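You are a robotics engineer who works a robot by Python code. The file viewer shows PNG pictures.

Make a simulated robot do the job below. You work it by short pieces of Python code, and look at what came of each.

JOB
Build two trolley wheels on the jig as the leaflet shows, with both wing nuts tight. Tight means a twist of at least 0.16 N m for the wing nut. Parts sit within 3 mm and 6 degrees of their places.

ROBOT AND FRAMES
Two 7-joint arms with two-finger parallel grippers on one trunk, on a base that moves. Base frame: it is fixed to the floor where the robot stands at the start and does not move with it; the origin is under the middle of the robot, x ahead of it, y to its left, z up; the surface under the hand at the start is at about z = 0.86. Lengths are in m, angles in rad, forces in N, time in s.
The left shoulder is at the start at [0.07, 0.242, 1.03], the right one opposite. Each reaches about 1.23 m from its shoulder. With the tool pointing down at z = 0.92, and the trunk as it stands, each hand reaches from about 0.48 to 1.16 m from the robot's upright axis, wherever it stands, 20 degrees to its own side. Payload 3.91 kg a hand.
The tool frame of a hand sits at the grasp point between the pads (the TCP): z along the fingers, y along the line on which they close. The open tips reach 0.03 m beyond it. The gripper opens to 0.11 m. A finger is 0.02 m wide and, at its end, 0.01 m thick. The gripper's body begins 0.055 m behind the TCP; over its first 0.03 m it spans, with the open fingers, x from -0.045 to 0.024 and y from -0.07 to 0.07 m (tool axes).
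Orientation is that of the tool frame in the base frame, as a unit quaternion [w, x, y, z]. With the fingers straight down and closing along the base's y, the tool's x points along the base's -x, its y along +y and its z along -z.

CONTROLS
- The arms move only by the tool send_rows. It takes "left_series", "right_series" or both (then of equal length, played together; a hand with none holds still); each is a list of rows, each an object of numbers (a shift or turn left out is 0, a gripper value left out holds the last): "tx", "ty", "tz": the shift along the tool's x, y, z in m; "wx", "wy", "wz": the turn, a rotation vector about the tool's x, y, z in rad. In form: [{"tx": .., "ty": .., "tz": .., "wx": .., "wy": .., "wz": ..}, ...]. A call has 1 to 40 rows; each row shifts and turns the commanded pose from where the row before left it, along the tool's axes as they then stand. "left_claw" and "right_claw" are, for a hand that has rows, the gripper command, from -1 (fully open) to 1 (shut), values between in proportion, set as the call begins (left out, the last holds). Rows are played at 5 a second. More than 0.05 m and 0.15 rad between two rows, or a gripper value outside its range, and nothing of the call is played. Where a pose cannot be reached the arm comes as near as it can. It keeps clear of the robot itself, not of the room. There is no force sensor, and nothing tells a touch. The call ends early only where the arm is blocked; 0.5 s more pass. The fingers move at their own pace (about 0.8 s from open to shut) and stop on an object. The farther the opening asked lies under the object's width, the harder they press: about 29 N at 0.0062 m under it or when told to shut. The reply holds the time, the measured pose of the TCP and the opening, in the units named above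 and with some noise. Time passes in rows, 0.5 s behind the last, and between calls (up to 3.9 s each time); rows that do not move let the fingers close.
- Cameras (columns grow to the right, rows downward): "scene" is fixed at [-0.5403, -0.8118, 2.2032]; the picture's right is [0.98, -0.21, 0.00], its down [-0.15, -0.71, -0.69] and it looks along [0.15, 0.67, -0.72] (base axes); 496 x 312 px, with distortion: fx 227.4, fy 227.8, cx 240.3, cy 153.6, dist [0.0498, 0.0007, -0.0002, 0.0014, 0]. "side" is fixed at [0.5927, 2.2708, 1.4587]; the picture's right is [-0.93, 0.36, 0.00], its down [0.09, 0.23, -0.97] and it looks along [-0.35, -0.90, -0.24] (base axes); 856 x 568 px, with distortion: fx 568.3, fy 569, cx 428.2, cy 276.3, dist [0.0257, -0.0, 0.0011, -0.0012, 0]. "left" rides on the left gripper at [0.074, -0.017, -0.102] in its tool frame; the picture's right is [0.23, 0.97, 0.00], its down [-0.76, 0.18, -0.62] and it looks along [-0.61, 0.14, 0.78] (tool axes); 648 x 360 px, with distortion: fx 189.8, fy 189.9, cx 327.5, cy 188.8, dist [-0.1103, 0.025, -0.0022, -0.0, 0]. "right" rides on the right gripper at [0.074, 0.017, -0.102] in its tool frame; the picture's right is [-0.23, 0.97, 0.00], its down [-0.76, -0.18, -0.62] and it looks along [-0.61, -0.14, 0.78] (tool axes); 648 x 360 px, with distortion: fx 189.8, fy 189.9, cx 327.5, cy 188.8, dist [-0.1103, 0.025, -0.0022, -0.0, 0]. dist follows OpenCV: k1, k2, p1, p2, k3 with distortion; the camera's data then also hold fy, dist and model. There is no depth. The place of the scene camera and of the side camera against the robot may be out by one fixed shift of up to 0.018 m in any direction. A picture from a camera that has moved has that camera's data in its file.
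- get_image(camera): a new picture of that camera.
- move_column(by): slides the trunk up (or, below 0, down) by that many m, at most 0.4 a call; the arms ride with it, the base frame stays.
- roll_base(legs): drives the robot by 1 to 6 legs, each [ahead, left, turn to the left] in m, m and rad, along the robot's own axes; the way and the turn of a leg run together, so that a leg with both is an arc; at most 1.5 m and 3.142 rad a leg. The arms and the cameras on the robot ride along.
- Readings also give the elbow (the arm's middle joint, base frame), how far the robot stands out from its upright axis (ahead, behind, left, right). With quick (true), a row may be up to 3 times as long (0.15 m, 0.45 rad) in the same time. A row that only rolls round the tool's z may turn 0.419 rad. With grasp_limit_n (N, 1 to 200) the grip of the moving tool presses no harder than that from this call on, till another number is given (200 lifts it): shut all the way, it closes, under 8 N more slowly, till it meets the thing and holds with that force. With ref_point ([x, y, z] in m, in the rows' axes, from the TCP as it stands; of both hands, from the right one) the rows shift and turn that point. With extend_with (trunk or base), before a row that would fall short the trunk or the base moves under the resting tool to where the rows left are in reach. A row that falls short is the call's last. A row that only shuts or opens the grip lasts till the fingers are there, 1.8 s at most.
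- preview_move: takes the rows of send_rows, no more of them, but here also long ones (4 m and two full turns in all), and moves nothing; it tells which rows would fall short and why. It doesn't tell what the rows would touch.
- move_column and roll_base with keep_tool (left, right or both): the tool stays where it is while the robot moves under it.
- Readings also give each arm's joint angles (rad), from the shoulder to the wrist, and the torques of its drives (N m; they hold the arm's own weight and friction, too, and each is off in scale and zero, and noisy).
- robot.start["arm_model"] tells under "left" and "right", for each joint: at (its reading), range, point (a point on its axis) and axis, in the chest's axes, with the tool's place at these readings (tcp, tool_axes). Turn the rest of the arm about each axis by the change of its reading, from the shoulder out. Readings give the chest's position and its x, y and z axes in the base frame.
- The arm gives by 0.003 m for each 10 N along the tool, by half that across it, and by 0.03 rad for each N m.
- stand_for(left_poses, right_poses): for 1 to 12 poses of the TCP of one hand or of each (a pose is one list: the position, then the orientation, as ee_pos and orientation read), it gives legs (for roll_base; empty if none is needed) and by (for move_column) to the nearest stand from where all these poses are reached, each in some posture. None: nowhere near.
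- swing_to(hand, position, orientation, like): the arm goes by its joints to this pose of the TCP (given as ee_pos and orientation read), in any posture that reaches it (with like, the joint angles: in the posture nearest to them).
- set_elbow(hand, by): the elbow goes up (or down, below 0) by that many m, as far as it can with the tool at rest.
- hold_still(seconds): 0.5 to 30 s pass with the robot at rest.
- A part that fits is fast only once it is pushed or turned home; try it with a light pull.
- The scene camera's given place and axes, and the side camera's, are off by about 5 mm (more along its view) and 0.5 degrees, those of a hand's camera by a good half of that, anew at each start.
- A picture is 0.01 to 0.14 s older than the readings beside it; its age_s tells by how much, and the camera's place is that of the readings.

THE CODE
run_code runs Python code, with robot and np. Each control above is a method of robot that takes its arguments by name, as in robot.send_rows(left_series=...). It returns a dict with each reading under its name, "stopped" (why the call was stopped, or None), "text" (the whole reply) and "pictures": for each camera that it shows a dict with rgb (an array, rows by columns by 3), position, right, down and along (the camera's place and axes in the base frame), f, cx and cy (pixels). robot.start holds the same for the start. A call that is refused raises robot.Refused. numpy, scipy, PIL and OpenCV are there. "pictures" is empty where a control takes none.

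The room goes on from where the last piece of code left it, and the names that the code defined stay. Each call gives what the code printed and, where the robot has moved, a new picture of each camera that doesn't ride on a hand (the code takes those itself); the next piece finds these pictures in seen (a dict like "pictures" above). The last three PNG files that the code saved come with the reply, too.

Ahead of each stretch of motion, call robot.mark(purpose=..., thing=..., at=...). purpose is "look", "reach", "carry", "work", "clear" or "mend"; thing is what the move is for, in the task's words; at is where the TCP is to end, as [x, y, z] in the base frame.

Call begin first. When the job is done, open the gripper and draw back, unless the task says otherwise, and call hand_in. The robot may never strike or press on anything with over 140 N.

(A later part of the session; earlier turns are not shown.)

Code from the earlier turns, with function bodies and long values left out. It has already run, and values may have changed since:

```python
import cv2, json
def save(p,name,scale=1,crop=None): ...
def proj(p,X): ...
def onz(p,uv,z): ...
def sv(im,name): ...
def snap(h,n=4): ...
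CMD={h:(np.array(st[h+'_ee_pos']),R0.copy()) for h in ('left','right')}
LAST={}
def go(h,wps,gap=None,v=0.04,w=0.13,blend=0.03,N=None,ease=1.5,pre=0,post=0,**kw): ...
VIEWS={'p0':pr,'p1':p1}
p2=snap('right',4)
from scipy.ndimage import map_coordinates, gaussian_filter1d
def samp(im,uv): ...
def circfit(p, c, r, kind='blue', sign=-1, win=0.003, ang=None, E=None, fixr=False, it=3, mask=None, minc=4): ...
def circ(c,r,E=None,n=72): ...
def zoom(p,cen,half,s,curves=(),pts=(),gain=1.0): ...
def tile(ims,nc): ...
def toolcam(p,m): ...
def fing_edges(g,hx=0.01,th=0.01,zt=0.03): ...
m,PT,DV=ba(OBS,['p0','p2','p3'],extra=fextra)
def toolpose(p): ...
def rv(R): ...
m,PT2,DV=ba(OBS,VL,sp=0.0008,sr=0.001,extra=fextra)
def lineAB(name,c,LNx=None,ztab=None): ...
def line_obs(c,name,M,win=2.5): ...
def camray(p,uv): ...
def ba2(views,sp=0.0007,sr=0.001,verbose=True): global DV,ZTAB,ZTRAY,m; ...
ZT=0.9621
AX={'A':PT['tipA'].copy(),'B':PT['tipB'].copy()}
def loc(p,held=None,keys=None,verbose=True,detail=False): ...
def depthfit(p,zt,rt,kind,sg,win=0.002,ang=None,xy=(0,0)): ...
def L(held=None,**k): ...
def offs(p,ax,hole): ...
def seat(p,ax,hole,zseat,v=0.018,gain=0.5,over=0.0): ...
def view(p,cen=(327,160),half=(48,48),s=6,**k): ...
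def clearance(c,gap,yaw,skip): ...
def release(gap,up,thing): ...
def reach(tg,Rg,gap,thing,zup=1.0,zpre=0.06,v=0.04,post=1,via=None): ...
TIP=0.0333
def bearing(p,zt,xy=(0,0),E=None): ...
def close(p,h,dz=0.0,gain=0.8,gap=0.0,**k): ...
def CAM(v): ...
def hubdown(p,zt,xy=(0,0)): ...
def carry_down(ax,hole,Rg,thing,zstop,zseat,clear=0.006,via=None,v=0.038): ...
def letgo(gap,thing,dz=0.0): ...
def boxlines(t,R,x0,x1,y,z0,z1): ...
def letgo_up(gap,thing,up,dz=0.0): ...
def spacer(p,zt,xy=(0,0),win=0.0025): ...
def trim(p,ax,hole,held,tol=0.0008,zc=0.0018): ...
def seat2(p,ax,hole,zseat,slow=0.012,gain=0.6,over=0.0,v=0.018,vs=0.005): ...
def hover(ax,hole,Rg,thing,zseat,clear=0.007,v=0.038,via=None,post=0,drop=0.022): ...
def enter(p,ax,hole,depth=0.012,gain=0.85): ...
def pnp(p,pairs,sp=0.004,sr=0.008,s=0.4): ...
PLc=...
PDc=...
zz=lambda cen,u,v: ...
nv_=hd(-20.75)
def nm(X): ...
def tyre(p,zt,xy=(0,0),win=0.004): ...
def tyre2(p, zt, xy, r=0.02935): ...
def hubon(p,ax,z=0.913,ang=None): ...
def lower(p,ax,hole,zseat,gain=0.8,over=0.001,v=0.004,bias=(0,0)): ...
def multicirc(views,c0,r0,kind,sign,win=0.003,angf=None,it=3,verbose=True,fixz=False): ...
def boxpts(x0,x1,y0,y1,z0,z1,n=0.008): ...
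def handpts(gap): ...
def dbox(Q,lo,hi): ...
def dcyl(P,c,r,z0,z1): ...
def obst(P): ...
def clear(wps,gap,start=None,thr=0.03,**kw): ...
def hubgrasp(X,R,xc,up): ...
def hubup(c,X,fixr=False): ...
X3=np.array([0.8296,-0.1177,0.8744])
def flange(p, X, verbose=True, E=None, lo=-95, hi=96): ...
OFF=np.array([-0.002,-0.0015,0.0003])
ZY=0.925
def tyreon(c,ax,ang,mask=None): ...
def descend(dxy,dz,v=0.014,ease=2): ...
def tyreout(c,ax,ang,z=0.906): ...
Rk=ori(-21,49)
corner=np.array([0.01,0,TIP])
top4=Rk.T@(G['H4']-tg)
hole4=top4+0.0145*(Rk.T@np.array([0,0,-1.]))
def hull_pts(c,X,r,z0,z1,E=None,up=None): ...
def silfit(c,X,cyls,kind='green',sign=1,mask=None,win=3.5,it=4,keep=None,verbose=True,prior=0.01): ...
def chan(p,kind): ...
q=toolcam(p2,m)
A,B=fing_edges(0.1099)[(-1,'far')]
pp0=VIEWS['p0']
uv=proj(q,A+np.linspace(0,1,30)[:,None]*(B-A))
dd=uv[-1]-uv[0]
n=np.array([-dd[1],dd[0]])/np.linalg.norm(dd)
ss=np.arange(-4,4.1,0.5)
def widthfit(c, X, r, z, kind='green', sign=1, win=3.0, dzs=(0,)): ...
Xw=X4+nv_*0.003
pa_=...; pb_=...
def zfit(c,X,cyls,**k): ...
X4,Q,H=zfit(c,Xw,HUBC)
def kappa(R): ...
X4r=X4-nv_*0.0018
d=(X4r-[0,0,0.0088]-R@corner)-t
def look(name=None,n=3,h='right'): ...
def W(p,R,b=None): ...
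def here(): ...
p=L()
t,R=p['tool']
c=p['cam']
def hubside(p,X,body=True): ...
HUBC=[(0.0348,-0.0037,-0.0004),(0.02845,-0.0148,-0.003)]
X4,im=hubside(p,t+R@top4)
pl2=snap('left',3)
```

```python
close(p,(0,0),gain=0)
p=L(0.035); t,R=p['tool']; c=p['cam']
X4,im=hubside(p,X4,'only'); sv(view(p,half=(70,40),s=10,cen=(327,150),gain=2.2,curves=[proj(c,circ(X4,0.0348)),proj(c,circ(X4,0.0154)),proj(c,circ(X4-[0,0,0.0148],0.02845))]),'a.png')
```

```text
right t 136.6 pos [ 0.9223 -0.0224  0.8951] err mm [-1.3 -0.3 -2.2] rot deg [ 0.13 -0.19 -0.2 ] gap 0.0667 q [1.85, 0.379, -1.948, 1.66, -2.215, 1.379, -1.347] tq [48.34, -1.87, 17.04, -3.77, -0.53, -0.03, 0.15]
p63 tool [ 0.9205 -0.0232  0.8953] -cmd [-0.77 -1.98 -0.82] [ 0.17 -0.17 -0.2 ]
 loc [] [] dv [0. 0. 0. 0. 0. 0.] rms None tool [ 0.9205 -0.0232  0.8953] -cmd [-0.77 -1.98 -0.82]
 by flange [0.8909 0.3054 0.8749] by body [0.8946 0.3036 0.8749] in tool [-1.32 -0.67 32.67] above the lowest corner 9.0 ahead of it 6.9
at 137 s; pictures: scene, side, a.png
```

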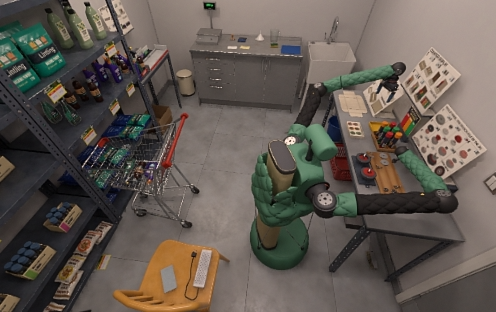

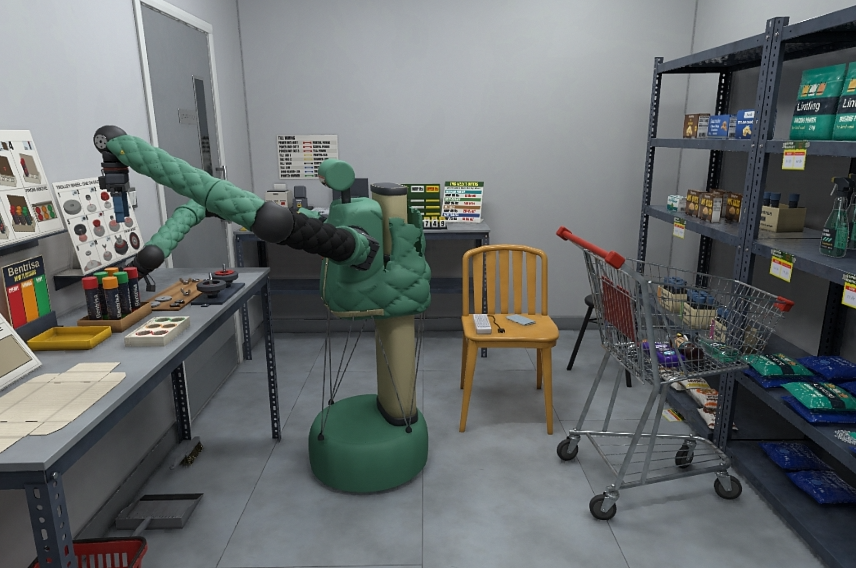

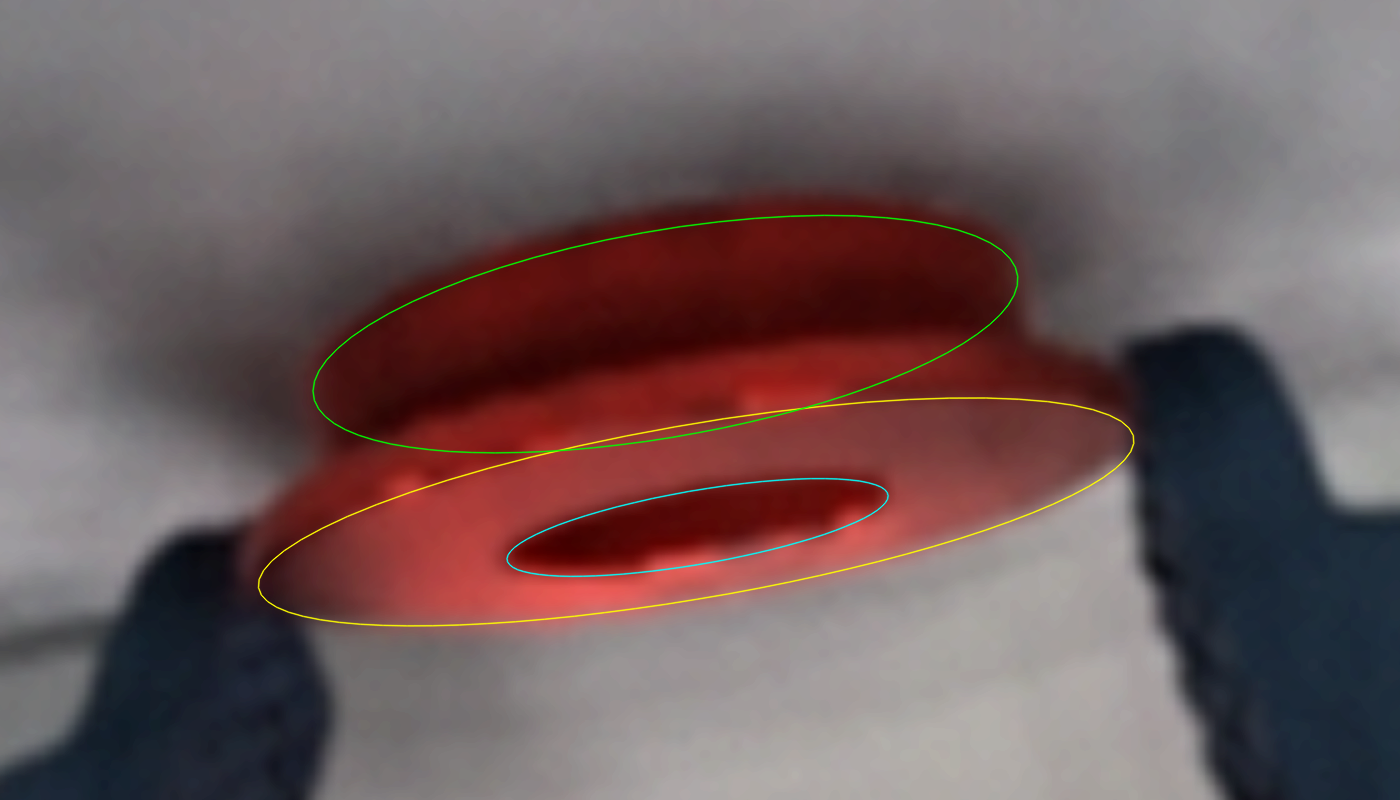

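```python
pp=here(); robot.mark(purpose='carry',thing='hub half onto the left axle',at=np.round(np.array([*AX['A'][:2],0.919])-Rk@hole4,4).tolist())
wp=[W(pp+[0,0,0.005]-nv_*0.004,Rk,0.005),W(pp-nv_*0.07+[0,0,0.028],Rk)]
clear(wp,0.07); go('right',wp,v=0.025,ease=1.5)
p0_=p; p=L(0.035); t,R=p['tool']; c=p['cam']
top4=np.array([0.0028,-0.0003,0.0276]); X4=t+R@top4
cvs=lambda c,X:[proj(c,circ(X,0.0348)),proj(c,circ(X,0.0154)),proj(c,circ(X-[0,0,0.0148],0.02845))]
sv(view(p,half=(70,40),s=10,cen=(327,150),gain=1.8,curves=cvs(c,X4)),'a.png')
X4,im=hubside(p,X4,'only'); sv(im,'b.png')
```

```text
{'shelf': (11.8, 'plug', 0.7), 'leaflet': (21.4, 'plug', 0.55), 'tray': (27.4, 'camera', 0.0), 'D3': (21.1, 'cam2', 0.0), 'table': (8.5, 'fingers', 0.0)}
right t 138.1 pos [ 8.563e-01 -7.000e-04  9.254e-01] err mm [-1.8 -3.4  0.1] rot deg [ 0.08 -0.18 -0.1 ] gap 0.0667 q [1.897, 0.382, -1.916, 1.801, -2.178, 1.485, -1.272] tq [47.62, -1.11, 18.48, -3.95, -0.82, 0.27, 0.16]
p64 tool [0.8532 0.0011 0.925 ] -cmd [-2.58 -2.51  0.8 ] [ 0.1  -0.09 -0.16]
 loc [] ['tF'] dv [-0.1 -0.4 -0.3  0.1  0.2 -0.2] rms 0.92 tool [0.8529 0.0012 0.9245] -cmd [-2.9  -2.36  0.38]
 by flange [0.8199 0.304  0.9044] by body [0.8206 0.3028 0.9044] in tool [-0.22 -0.37 30.94] above the lowest corner 9.3 ahead of it 4.9
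at 138 s; pictures: scene, side, a.png, b.png
```

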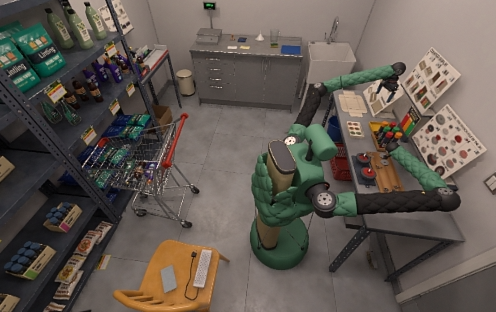

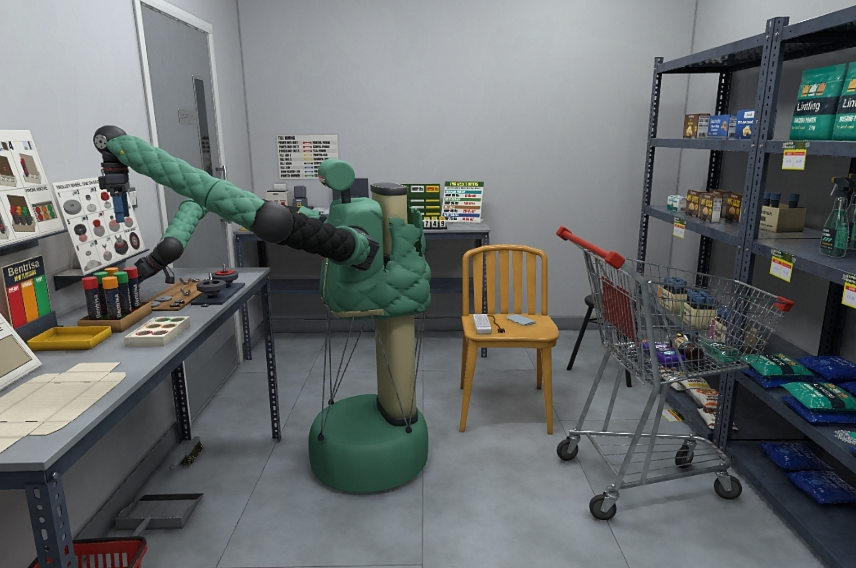

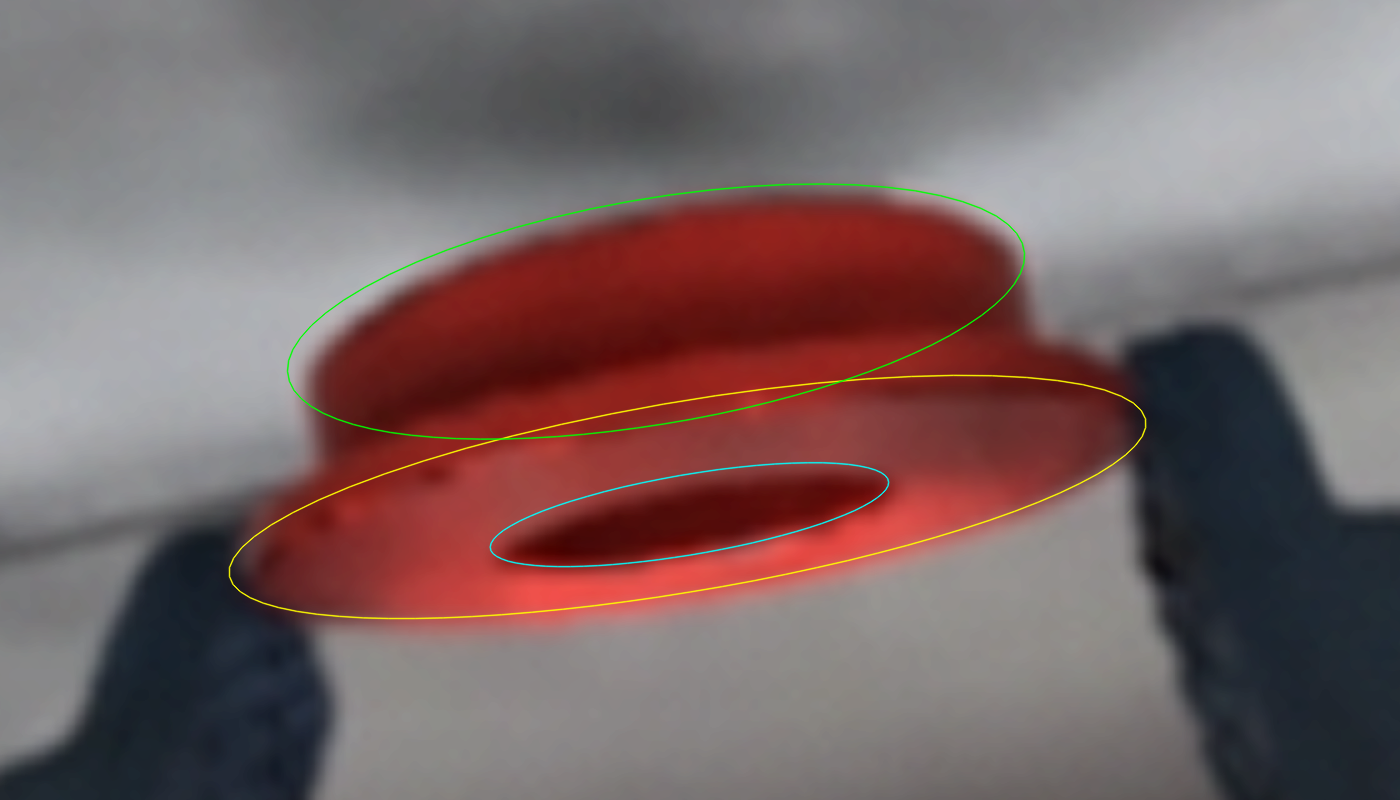

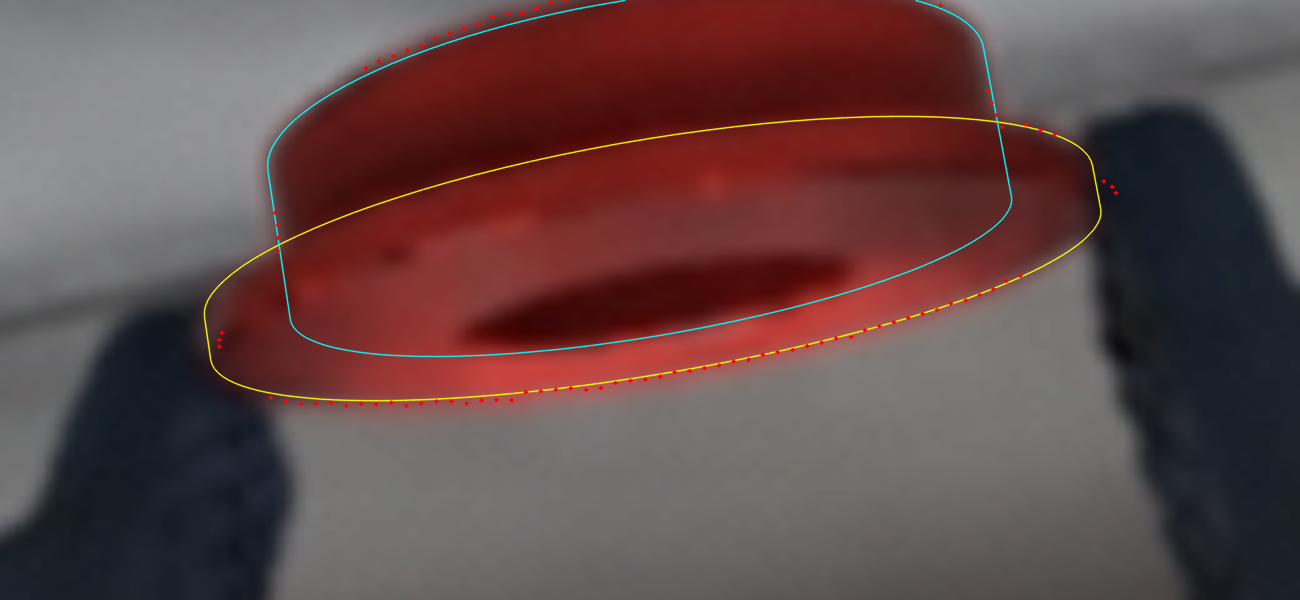

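```python
for v,X in(('p25',[0.5064,-0.1812,0.8741]),('p30',[0.6862,0.2809,0.8741]),('p12',[0.6862,0.2809,0.8741]),('p17',[0.6862,0.2809,0.8741]),('p6',[0.5064,-0.1812,0.8741]),('p9',[0.5064,-0.1812,0.8741]),('p19',[0.6862,0.2809,0.8741])):
    cc=CAM(v); a=np.degrees(np.arctan2(*(np.array(X)-cc['position'])[1::-1])); h_=circfit(cc,X,0.0085,'r',1,0.002)
    f=circfit(cc,h_['c'],0.0286,'green',1,0.002,ang=a+np.arange(-60,61,4),it=1); Q=onz(cc,f['pts'],X[2]); 
    g=circfit(cc,h_['c'],0.0286,'r',-1,0.002,ang=a+180+np.arange(-50,51,4),it=1); Q2=onz(cc,g['pts'],X[2])
    print(v,'far r',round(np.median(np.linalg.norm(Q-h_['c'],axis=1))*1e3,2),'near r',round(np.median(np.linalg.norm(Q2-h_['c'],axis=1))*1e3,2))
# straightened side views, same tool frame
def strip(p,Xt,w=0.045,z0=-0.022,z1=0.010,s=0.00008):
    q_=toolcam(p,m); up=Rk.T@np.array([0,0,1.]); ys=np.arange(-w,w,s); zs=np.arange(z1,z0,-s)
    P=Xt+ys[None,:,None]*np.array([0,1.,0])+zs[:,None,None]*up; uv=proj(q_,P).astype(np.float32)
    return cv2.remap(p['rgb'],uv[...,0],uv[...,1],cv2.INTER_CUBIC),ys,zs
Xt=np.array([0.0012,-0.0003,0.0293]); ims=[]
for v in('p62','p63','p64'):
    im,ys,zs=strip(VIEWS[v],Xt); ims.append(np.clip(im*(2.0 if v!='p64' else 1.5),0,255).astype(np.uint8)); a=im.astype(float); red=(a[...,0]-a[...,1])/(a[...,0]+a[...,1]+8)
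    o=[]
    for z in(-0.007,-0.009,-0.011,-0.013):
        row=gaussian_filter1d(a[np.abs(zs-z)<0.0006,:,1].mean(0),4,order=1); L_=(ys>-0.033)&(ys<-0.024); R_=(ys>0.024)&(ys<0.033)
        yl=ys[L_][row[L_].argmin()]; yr=ys[R_][row[R_].argmax()]
        row=gaussian_filter1d(red[np.abs(zs-z)<0.0006].mean(0),4,order=1); yl2=ys[L_][row[L_].argmax()]; yr2=ys[R_][row[R_].argmin()]
        o.append((round((yr-yl)*1e3,2),round((yr2-yl2)*1e3,2)))
    print(v,o)
sv(tile(ims,1),'a.png')
pl2=snap('left',6); sv(zoom(pl2,(130,50),(60,45),11,gain=1.5),'c.png')
```

```text
p25 far r 27.87 near r 28.87
p30 far r 27.8 near r 29.13
p12 far r 27.73 near r 29.27
p17 far r 27.8 near r 29.13
p6 far r 27.6 near r 29.17
p9 far r 27.6 near r 29.63
p19 far r 27.93 near r 29.4
p62 [(np.float64(58.48), np.float64(64.64)), (np.float64(58.88), np.float64(63.52)), (np.float64(61.76), np.float64(60.72)), (np.float64(57.92), np.float64(57.36))]
p63 [(np.float64(65.52), np.float64(65.52)), (np.float64(60.88), np.float64(59.44)), (np.float64(57.04), np.float64(56.24)), (np.float64(56.08), np.float64(55.6))]
p64 [(np.float64(65.28), np.float64(64.72)), (np.float64(58.32), np.float64(58.08)), (np.float64(57.68), np.float64(56.32)), (np.float64(57.6), np.float64(56.08))]
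at 138 s; pictures: a.png, c.png
```

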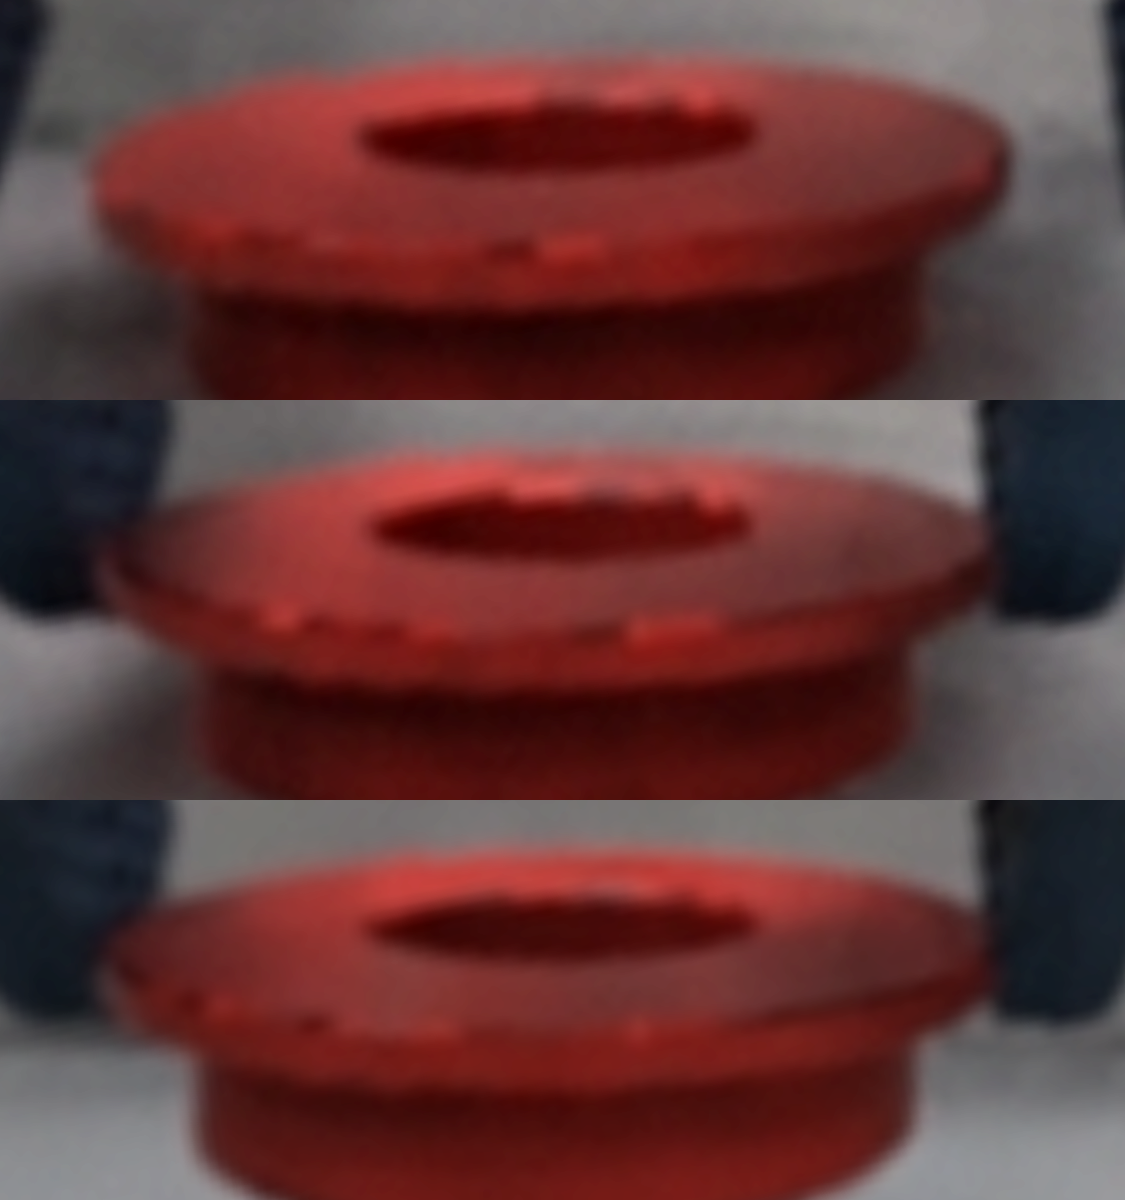

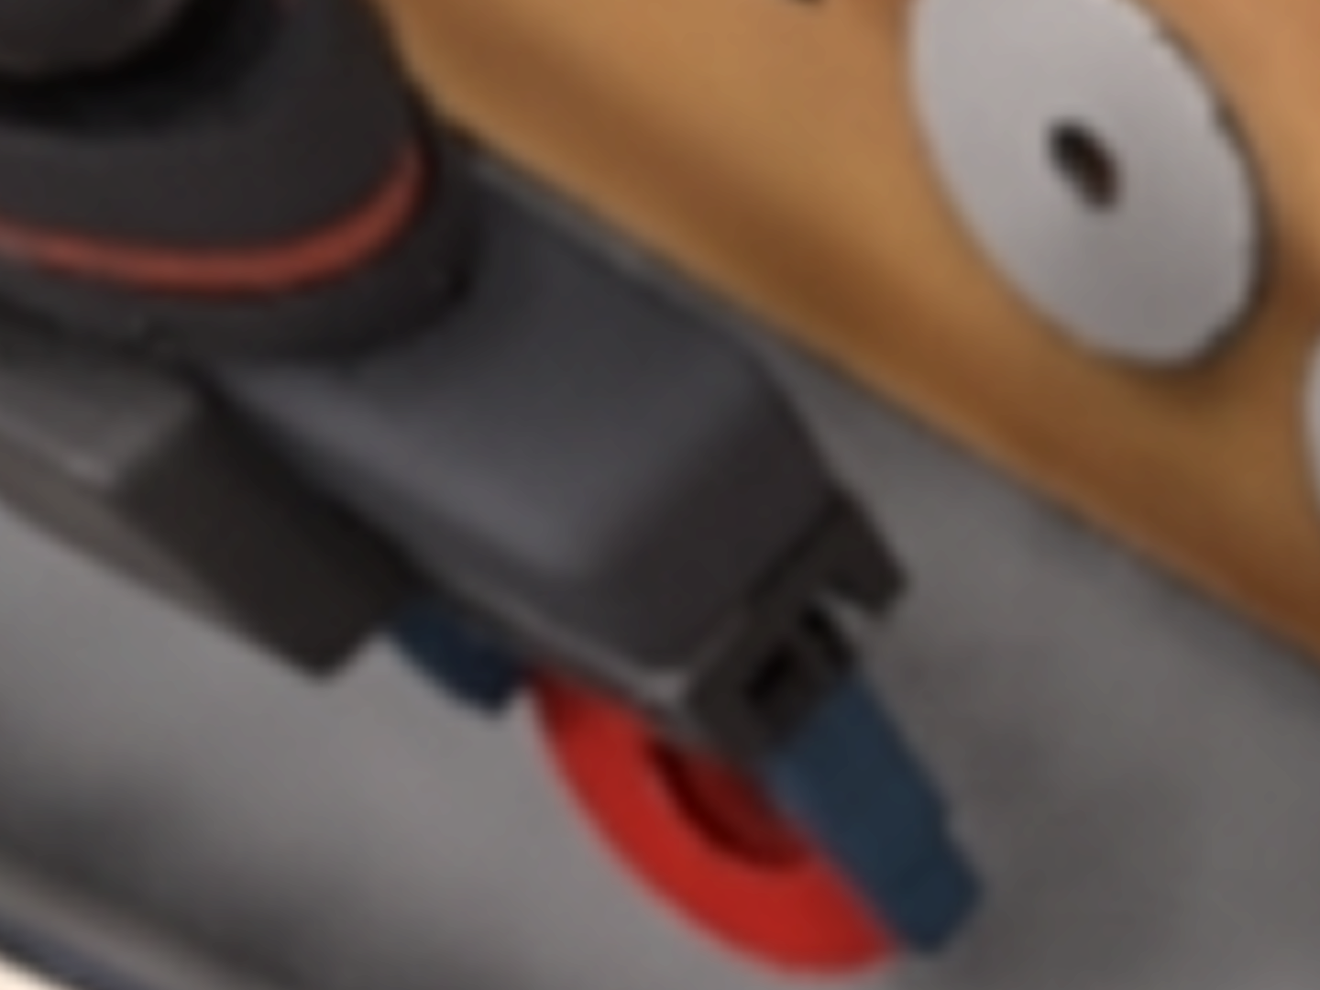

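```python
dL=None
obsL=[]
cL=dict(pl2); cL.update({k:PLc[k] for k in('position','right','down','along')})
for k in('D3','D4'):
    f=circfit(cL,PT[k],0.028,'blue',-1,0.004); obsL.append((PT[k],f['uv'])); print(k,np.round((f['c']-PT[k])*1e3,2),f['r'])
f=circfit(cL,PT['W2'],0.0132,'blue',-1,0.004); obsL.append((PT['W2'],f['uv'])); print(np.round((f['c']-PT['W2'])*1e3,2))
cL=pnp(cL,obsL,0.001,0.002,0.2)
X4=t+R@np.array([0.0002,-0.0003,0.0304]); print('from the hand',nm(X4))
f=circfit(cL,X4,0.035,'green',1,0.004,ang=-21+np.arange(-75,46,4),fixr=True); print('flange',nm(f['c']),f['mad'],f['n'])
g=circfit(cL,X4,0.0154,'r',1,0.003,ang=-21+np.arange(-70,40,5),fixr=True); print('recess',nm(g['c']),g['mad'],g['n'])
gp=0.0667; Ls=[]
for s in(-1,1):
    Ls.append(t+np.array([[-0.0095,s*gp/2,-0.02],[-0.0095,s*gp/2,0.03],[-0.0095,s*(gp/2+0.0095),0.03],[0.0095,s*(gp/2+0.0095),0.03],[0.0095,s*(gp/2+0.0095),0.0]])@R.T)
sv(zoom(cL,(135,75),(30,22),22,[proj(cL,circ(X4,0.035)),proj(cL,circ(X4,0.0154))]+[proj(cL,l) for l in Ls],[f['pts']],gain=1.5),'c.png')
```

```text
D3 [ 0.69 -0.22  0.  ] 0.028000713059104093
D4 [-0.51  0.    0.  ] 0.02790698578230719
[-0.29 -0.47  0.  ]
pnp [ 0.2  0.3  0.  -0.5 -0.9  0.9] [-0.1 -0.5 -0.   0.2  0.1  0.1]
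from the hand [0.82   0.3029 0.9045]
flange [0.821  0.3063 0.9045] 0.00021594809695561767 31
recess [0.8214 0.3067 0.9045] 0.00017072149961556982 22
at 138 s; pictures: c.png
```

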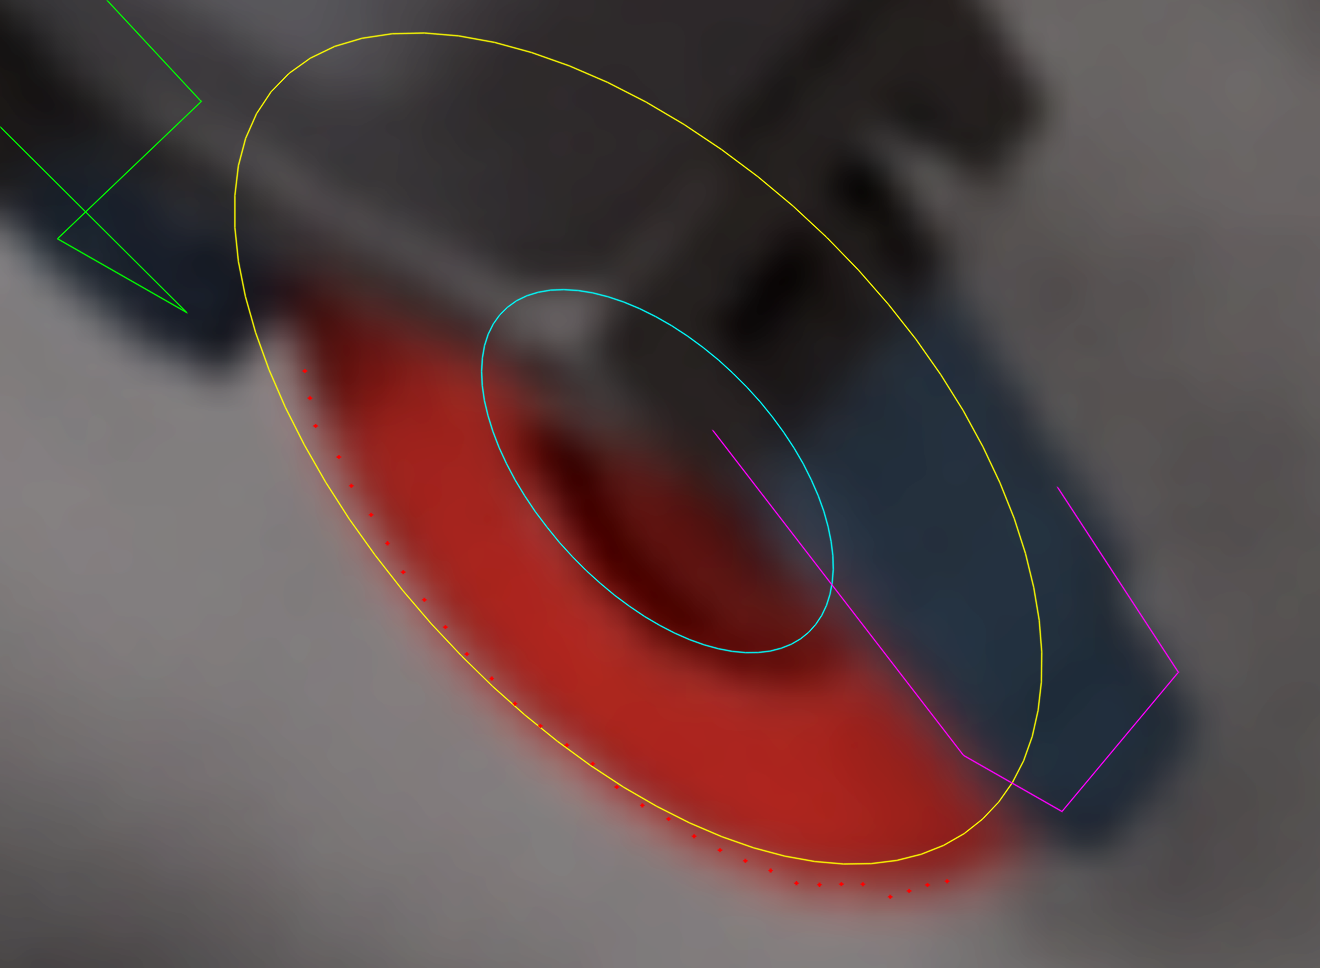

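```python
top4=corner+Rk.T@(0.0035*nv_+np.array([0,0,0.0093])); top4[1]=-0.00035; hole4=top4+0.0148*(Rk.T@np.array([0,0,-1.])); print(top4,hole4)
OFF=np.array([-0.002,-0.0018,0.0])
pp=here(); hov=AX['A']+[0,0,0.007]-Rk@hole4
via=[W(np.r_[(pp-nv_*0.10)[:2],hov[2]+0.022],Rk,0.06)]
clear(via+[W(hov+[0,0,0.022],Rk,0.014),W(hov,Rk)],0.07)
hover('A',hole4,Rk,'hub half onto the left axle',0.919,via=via,v=0.032)
p=L(0.035); t,R=p['tool']; c=p['cam']; e=offs(p,'A',hole4); save(p,'b.png',2)
def sidepic(n=10):
    s=dict(PDc); s['rgb']=np.mean([robot.get_image(camera='side')['pictures']['side']['rgb'] for i in range(n)],0).astype(np.float32); return s
S=sidepic(); S8=dict(S); S8['rgb']=S['rgb'].round().astype(np.uint8)
sv(zoom(S8,(218,272),(32,28),20,[proj(S,circ(t+R@top4,0.035)),proj(S,circ([0.548,-0.0236,0.929],0.035)),proj(S,circ([*AX['A'][:2],0.925],0.05)),proj(S,np.array([[*AX['A'][:2],0.92],AX['A']]))],gain=1.3),'a.png')
```

```text
[ 0.00068502 -0.00035     0.02984011] [ 0.01185472 -0.00035     0.03954978]
{}
right t 141.6 pos [0.5805 0.1209 1.0043] err mm [-1.8 -0.2 -0.8] rot deg [-0.    0.2  -0.05] gap 0.0667 q [2.155, 0.15, -1.815, 2.152, -1.799, 1.716, -0.84] tq [36.6, 4.47, 15.4, -6.89, -0.64, 0.39, 0.07]
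p65 tool [0.5776 0.1221 1.0032] -cmd [-2.45  0.06 -0.78] [ 0.13  0.34 -0.03]
 loc [] ['jN', 'tN', 'jL', 'tL', 'tF', 'jR', 'tR'] dv [ 0.8 -0.4  0.8 -0.4  0.3  0.8] rms 0.64 tool [0.5787 0.1225 1.003 ] -cmd [-1.36  0.5  -1.01]
 hole - axle mm [0.47 2.38 5.87]
at 142 s; pictures: scene, side, b.png, a.png
```

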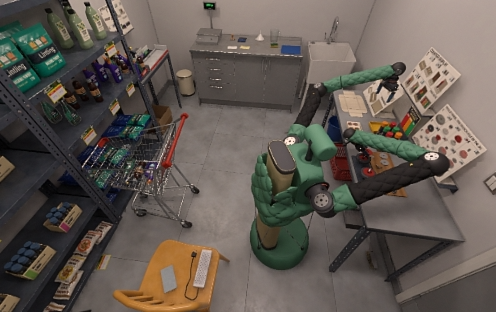

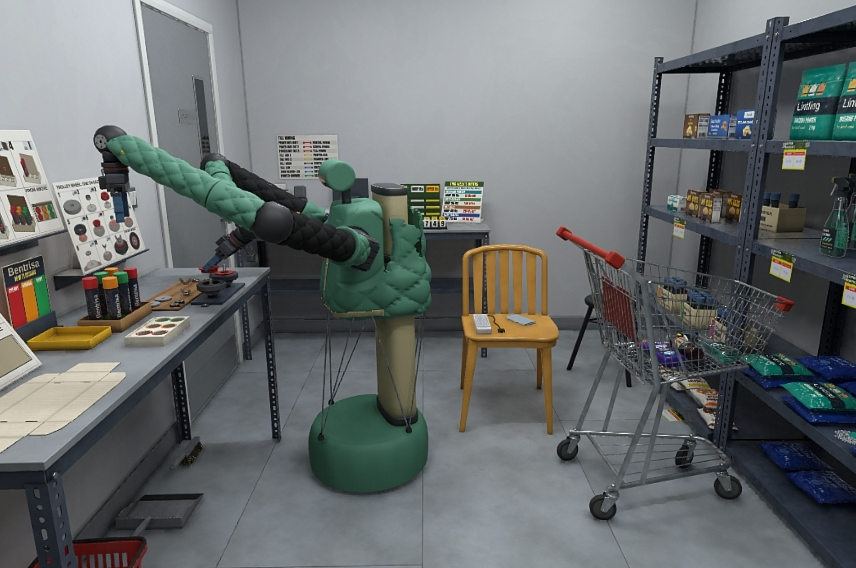

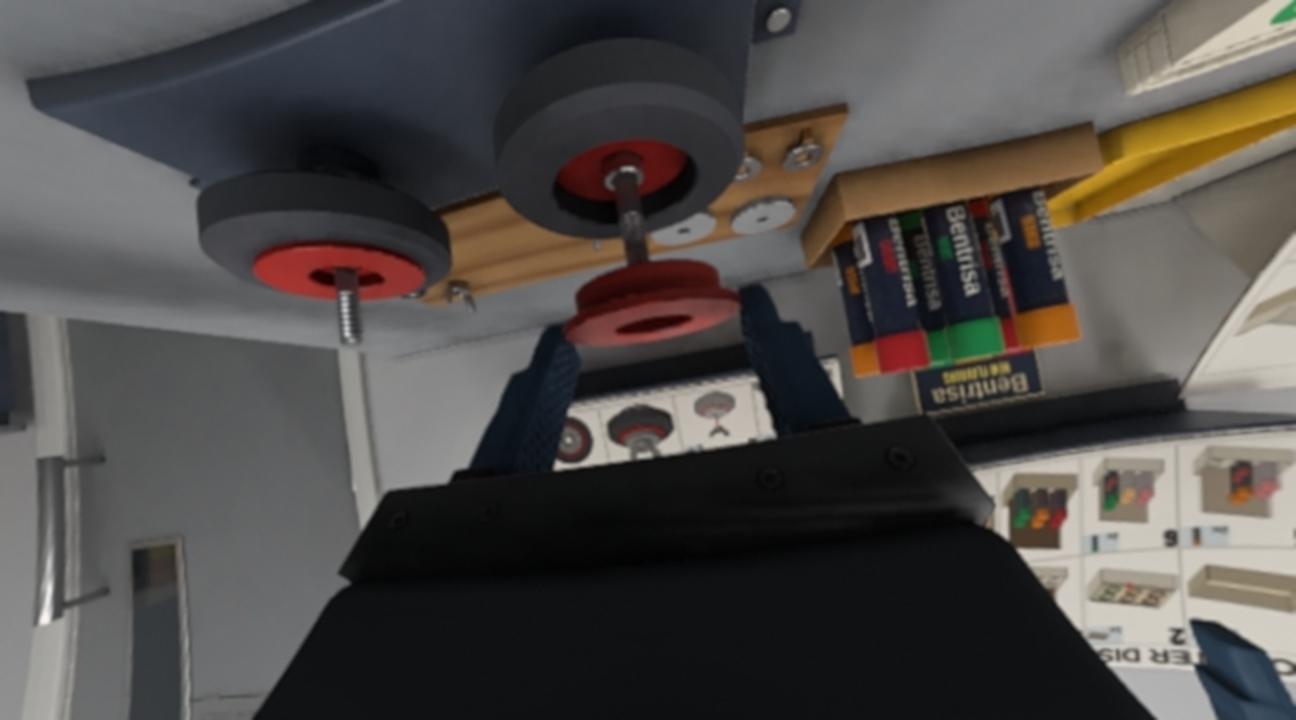

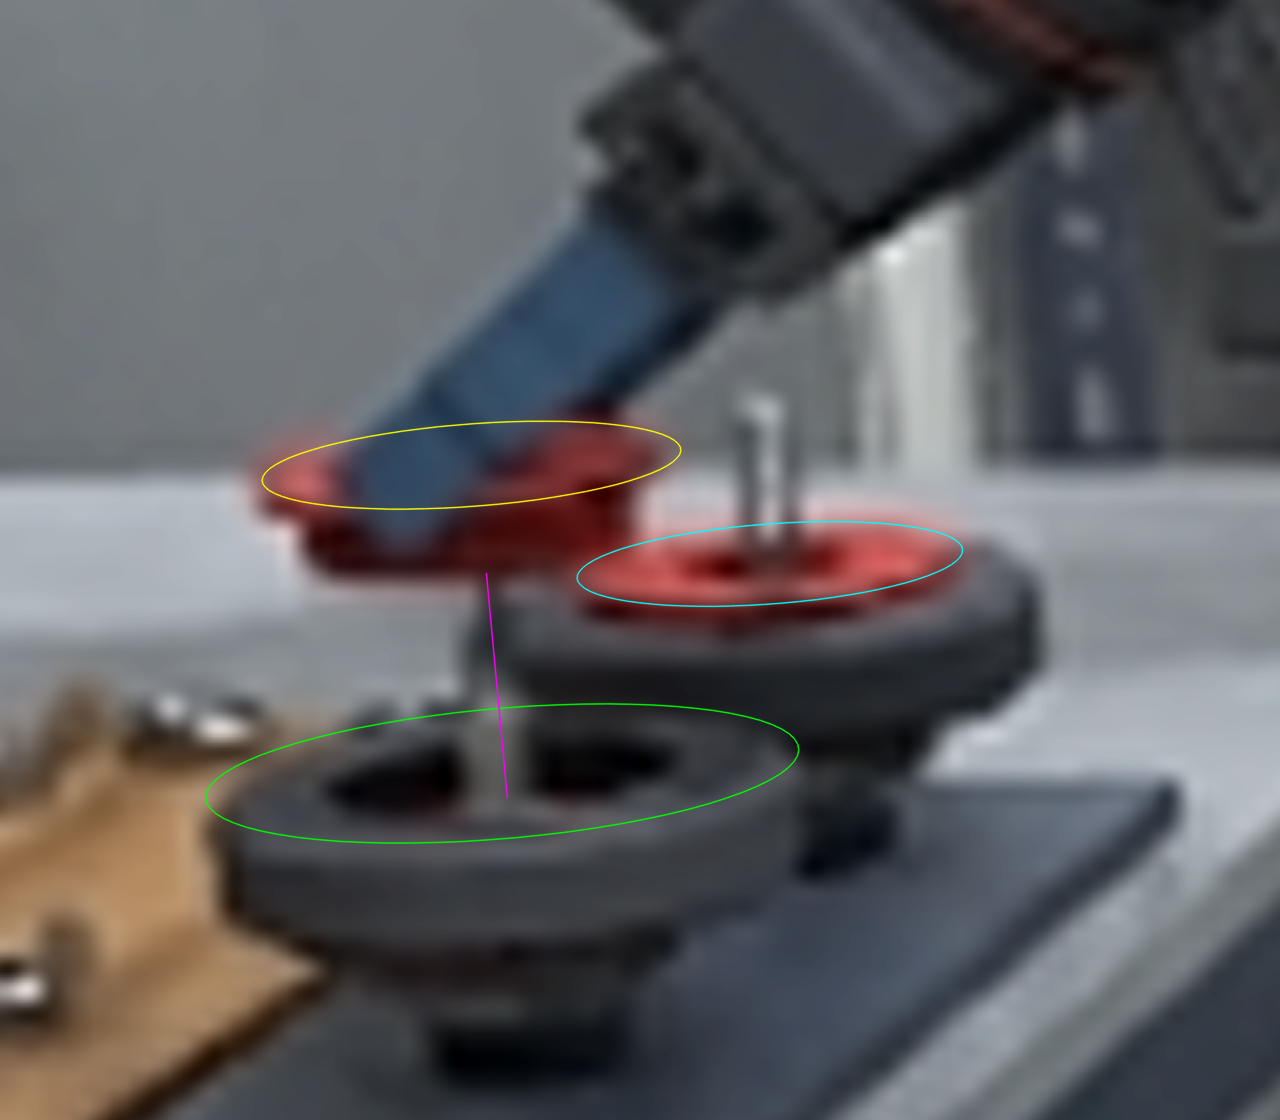

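```python
import inspect
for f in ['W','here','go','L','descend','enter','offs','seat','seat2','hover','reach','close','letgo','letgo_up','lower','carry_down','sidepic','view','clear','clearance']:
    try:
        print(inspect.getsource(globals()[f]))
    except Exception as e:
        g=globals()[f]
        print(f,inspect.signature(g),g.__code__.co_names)
print(OFF,CMD,TIP,ZT,ZY,AX,top4,hole4,corner)
```

```text
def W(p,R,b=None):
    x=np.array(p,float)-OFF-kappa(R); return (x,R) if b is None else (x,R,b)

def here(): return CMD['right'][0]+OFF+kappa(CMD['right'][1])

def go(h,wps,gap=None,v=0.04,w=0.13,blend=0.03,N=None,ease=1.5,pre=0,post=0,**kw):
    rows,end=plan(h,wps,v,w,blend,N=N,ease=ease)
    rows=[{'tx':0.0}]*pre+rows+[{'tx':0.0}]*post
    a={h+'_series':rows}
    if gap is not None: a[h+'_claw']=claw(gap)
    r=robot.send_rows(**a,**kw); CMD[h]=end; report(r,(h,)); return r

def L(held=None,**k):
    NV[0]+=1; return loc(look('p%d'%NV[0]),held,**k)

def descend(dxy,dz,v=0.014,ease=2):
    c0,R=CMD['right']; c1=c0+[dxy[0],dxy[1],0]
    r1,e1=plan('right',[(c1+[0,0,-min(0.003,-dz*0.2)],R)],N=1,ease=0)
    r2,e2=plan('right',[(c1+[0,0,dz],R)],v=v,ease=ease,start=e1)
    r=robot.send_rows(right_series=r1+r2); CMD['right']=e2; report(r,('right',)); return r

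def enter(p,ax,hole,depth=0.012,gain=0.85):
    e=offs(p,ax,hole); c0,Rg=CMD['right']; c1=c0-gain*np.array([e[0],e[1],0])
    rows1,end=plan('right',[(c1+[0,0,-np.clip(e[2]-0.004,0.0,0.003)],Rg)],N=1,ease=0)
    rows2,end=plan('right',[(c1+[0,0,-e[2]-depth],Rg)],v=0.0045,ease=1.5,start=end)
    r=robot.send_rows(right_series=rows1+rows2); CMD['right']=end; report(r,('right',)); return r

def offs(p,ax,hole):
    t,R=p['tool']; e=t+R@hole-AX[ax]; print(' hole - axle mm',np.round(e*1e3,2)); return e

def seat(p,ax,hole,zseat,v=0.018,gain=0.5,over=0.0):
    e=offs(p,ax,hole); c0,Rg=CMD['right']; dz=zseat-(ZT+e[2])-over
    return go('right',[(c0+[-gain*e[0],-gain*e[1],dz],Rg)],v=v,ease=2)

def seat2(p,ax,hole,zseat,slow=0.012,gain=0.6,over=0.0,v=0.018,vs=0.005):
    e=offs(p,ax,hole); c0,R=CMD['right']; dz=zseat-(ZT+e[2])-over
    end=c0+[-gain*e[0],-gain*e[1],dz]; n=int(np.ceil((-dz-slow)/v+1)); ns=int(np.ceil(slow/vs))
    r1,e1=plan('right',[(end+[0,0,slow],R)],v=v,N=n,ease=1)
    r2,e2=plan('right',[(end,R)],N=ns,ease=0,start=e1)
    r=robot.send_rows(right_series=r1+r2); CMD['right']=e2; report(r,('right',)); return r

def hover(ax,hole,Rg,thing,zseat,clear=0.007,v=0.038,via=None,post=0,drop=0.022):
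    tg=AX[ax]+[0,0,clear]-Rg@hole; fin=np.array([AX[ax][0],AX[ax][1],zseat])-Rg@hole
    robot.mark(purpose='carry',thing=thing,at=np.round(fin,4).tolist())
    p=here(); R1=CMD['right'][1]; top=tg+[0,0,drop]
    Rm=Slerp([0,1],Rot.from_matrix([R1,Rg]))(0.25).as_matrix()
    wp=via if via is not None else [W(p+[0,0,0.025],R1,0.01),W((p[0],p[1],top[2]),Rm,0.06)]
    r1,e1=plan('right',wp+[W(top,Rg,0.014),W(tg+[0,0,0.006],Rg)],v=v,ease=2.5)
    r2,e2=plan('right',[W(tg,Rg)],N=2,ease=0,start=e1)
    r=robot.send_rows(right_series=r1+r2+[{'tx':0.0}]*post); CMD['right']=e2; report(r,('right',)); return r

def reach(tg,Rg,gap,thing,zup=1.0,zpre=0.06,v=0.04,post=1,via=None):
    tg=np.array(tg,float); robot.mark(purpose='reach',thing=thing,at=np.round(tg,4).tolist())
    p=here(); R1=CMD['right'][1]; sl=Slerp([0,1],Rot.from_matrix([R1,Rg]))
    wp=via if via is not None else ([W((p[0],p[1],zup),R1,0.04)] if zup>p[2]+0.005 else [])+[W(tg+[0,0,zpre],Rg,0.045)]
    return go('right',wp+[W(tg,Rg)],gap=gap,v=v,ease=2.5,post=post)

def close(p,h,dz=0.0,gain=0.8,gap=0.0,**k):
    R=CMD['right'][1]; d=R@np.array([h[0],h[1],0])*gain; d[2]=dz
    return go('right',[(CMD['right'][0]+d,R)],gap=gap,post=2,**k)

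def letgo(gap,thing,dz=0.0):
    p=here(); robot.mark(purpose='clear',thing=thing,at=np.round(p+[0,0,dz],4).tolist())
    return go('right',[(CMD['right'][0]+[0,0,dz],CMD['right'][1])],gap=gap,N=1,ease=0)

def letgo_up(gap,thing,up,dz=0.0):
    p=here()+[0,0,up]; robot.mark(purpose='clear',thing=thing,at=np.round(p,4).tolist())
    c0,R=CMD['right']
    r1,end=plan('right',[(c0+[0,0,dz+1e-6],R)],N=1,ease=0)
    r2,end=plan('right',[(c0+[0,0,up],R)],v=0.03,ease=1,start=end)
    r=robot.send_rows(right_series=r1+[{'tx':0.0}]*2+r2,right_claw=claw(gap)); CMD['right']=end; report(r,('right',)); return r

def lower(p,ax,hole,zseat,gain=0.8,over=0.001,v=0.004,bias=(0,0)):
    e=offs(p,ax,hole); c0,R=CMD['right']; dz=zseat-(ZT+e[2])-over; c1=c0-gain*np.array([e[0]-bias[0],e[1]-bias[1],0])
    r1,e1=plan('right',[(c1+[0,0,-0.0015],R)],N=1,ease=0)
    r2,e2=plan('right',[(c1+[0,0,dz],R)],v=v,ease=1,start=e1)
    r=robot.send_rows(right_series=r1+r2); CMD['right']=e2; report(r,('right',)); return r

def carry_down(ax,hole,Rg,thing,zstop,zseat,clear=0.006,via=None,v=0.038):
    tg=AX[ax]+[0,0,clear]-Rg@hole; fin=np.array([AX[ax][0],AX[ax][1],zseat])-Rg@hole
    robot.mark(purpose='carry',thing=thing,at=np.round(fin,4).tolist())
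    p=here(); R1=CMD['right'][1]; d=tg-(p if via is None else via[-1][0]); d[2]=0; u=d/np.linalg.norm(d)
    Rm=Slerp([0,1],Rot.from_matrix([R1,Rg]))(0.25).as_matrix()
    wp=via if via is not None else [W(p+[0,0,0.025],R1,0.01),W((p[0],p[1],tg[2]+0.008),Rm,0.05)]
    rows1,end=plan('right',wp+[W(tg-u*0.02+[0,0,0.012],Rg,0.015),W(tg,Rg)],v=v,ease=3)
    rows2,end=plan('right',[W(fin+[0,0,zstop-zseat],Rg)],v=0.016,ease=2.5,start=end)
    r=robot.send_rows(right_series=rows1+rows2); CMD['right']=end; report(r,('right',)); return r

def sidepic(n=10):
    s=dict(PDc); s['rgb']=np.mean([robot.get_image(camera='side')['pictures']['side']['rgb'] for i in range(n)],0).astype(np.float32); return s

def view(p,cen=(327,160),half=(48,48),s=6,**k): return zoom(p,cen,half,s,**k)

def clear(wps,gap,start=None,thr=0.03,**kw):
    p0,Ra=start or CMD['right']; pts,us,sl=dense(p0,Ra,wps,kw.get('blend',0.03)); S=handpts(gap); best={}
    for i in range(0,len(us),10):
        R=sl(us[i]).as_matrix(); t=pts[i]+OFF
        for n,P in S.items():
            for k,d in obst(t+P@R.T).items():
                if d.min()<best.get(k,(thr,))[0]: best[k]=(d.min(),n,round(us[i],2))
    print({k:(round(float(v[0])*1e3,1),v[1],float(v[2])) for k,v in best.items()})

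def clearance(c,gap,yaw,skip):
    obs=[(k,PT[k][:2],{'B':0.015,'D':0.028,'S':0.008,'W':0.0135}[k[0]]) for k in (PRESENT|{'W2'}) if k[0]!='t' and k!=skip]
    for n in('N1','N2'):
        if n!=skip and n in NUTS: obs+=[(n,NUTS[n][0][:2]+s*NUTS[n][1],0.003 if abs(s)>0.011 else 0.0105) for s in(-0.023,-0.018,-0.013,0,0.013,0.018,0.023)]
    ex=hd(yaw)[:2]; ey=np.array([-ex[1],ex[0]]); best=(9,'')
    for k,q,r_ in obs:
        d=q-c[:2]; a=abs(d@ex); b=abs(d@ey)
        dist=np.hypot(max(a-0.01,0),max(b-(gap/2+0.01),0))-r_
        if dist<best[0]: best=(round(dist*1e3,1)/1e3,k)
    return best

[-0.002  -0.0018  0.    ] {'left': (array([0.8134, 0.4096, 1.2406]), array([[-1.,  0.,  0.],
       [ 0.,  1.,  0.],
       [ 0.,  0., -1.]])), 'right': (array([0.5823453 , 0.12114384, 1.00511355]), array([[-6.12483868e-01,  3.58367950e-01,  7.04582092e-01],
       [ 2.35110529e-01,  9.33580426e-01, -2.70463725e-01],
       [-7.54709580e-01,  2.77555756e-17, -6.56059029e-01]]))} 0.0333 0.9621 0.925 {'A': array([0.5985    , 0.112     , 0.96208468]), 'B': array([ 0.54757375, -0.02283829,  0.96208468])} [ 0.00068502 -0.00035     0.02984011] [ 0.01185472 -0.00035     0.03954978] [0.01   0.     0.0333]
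at 142 s; pictures: none, as the robot has not moved
```

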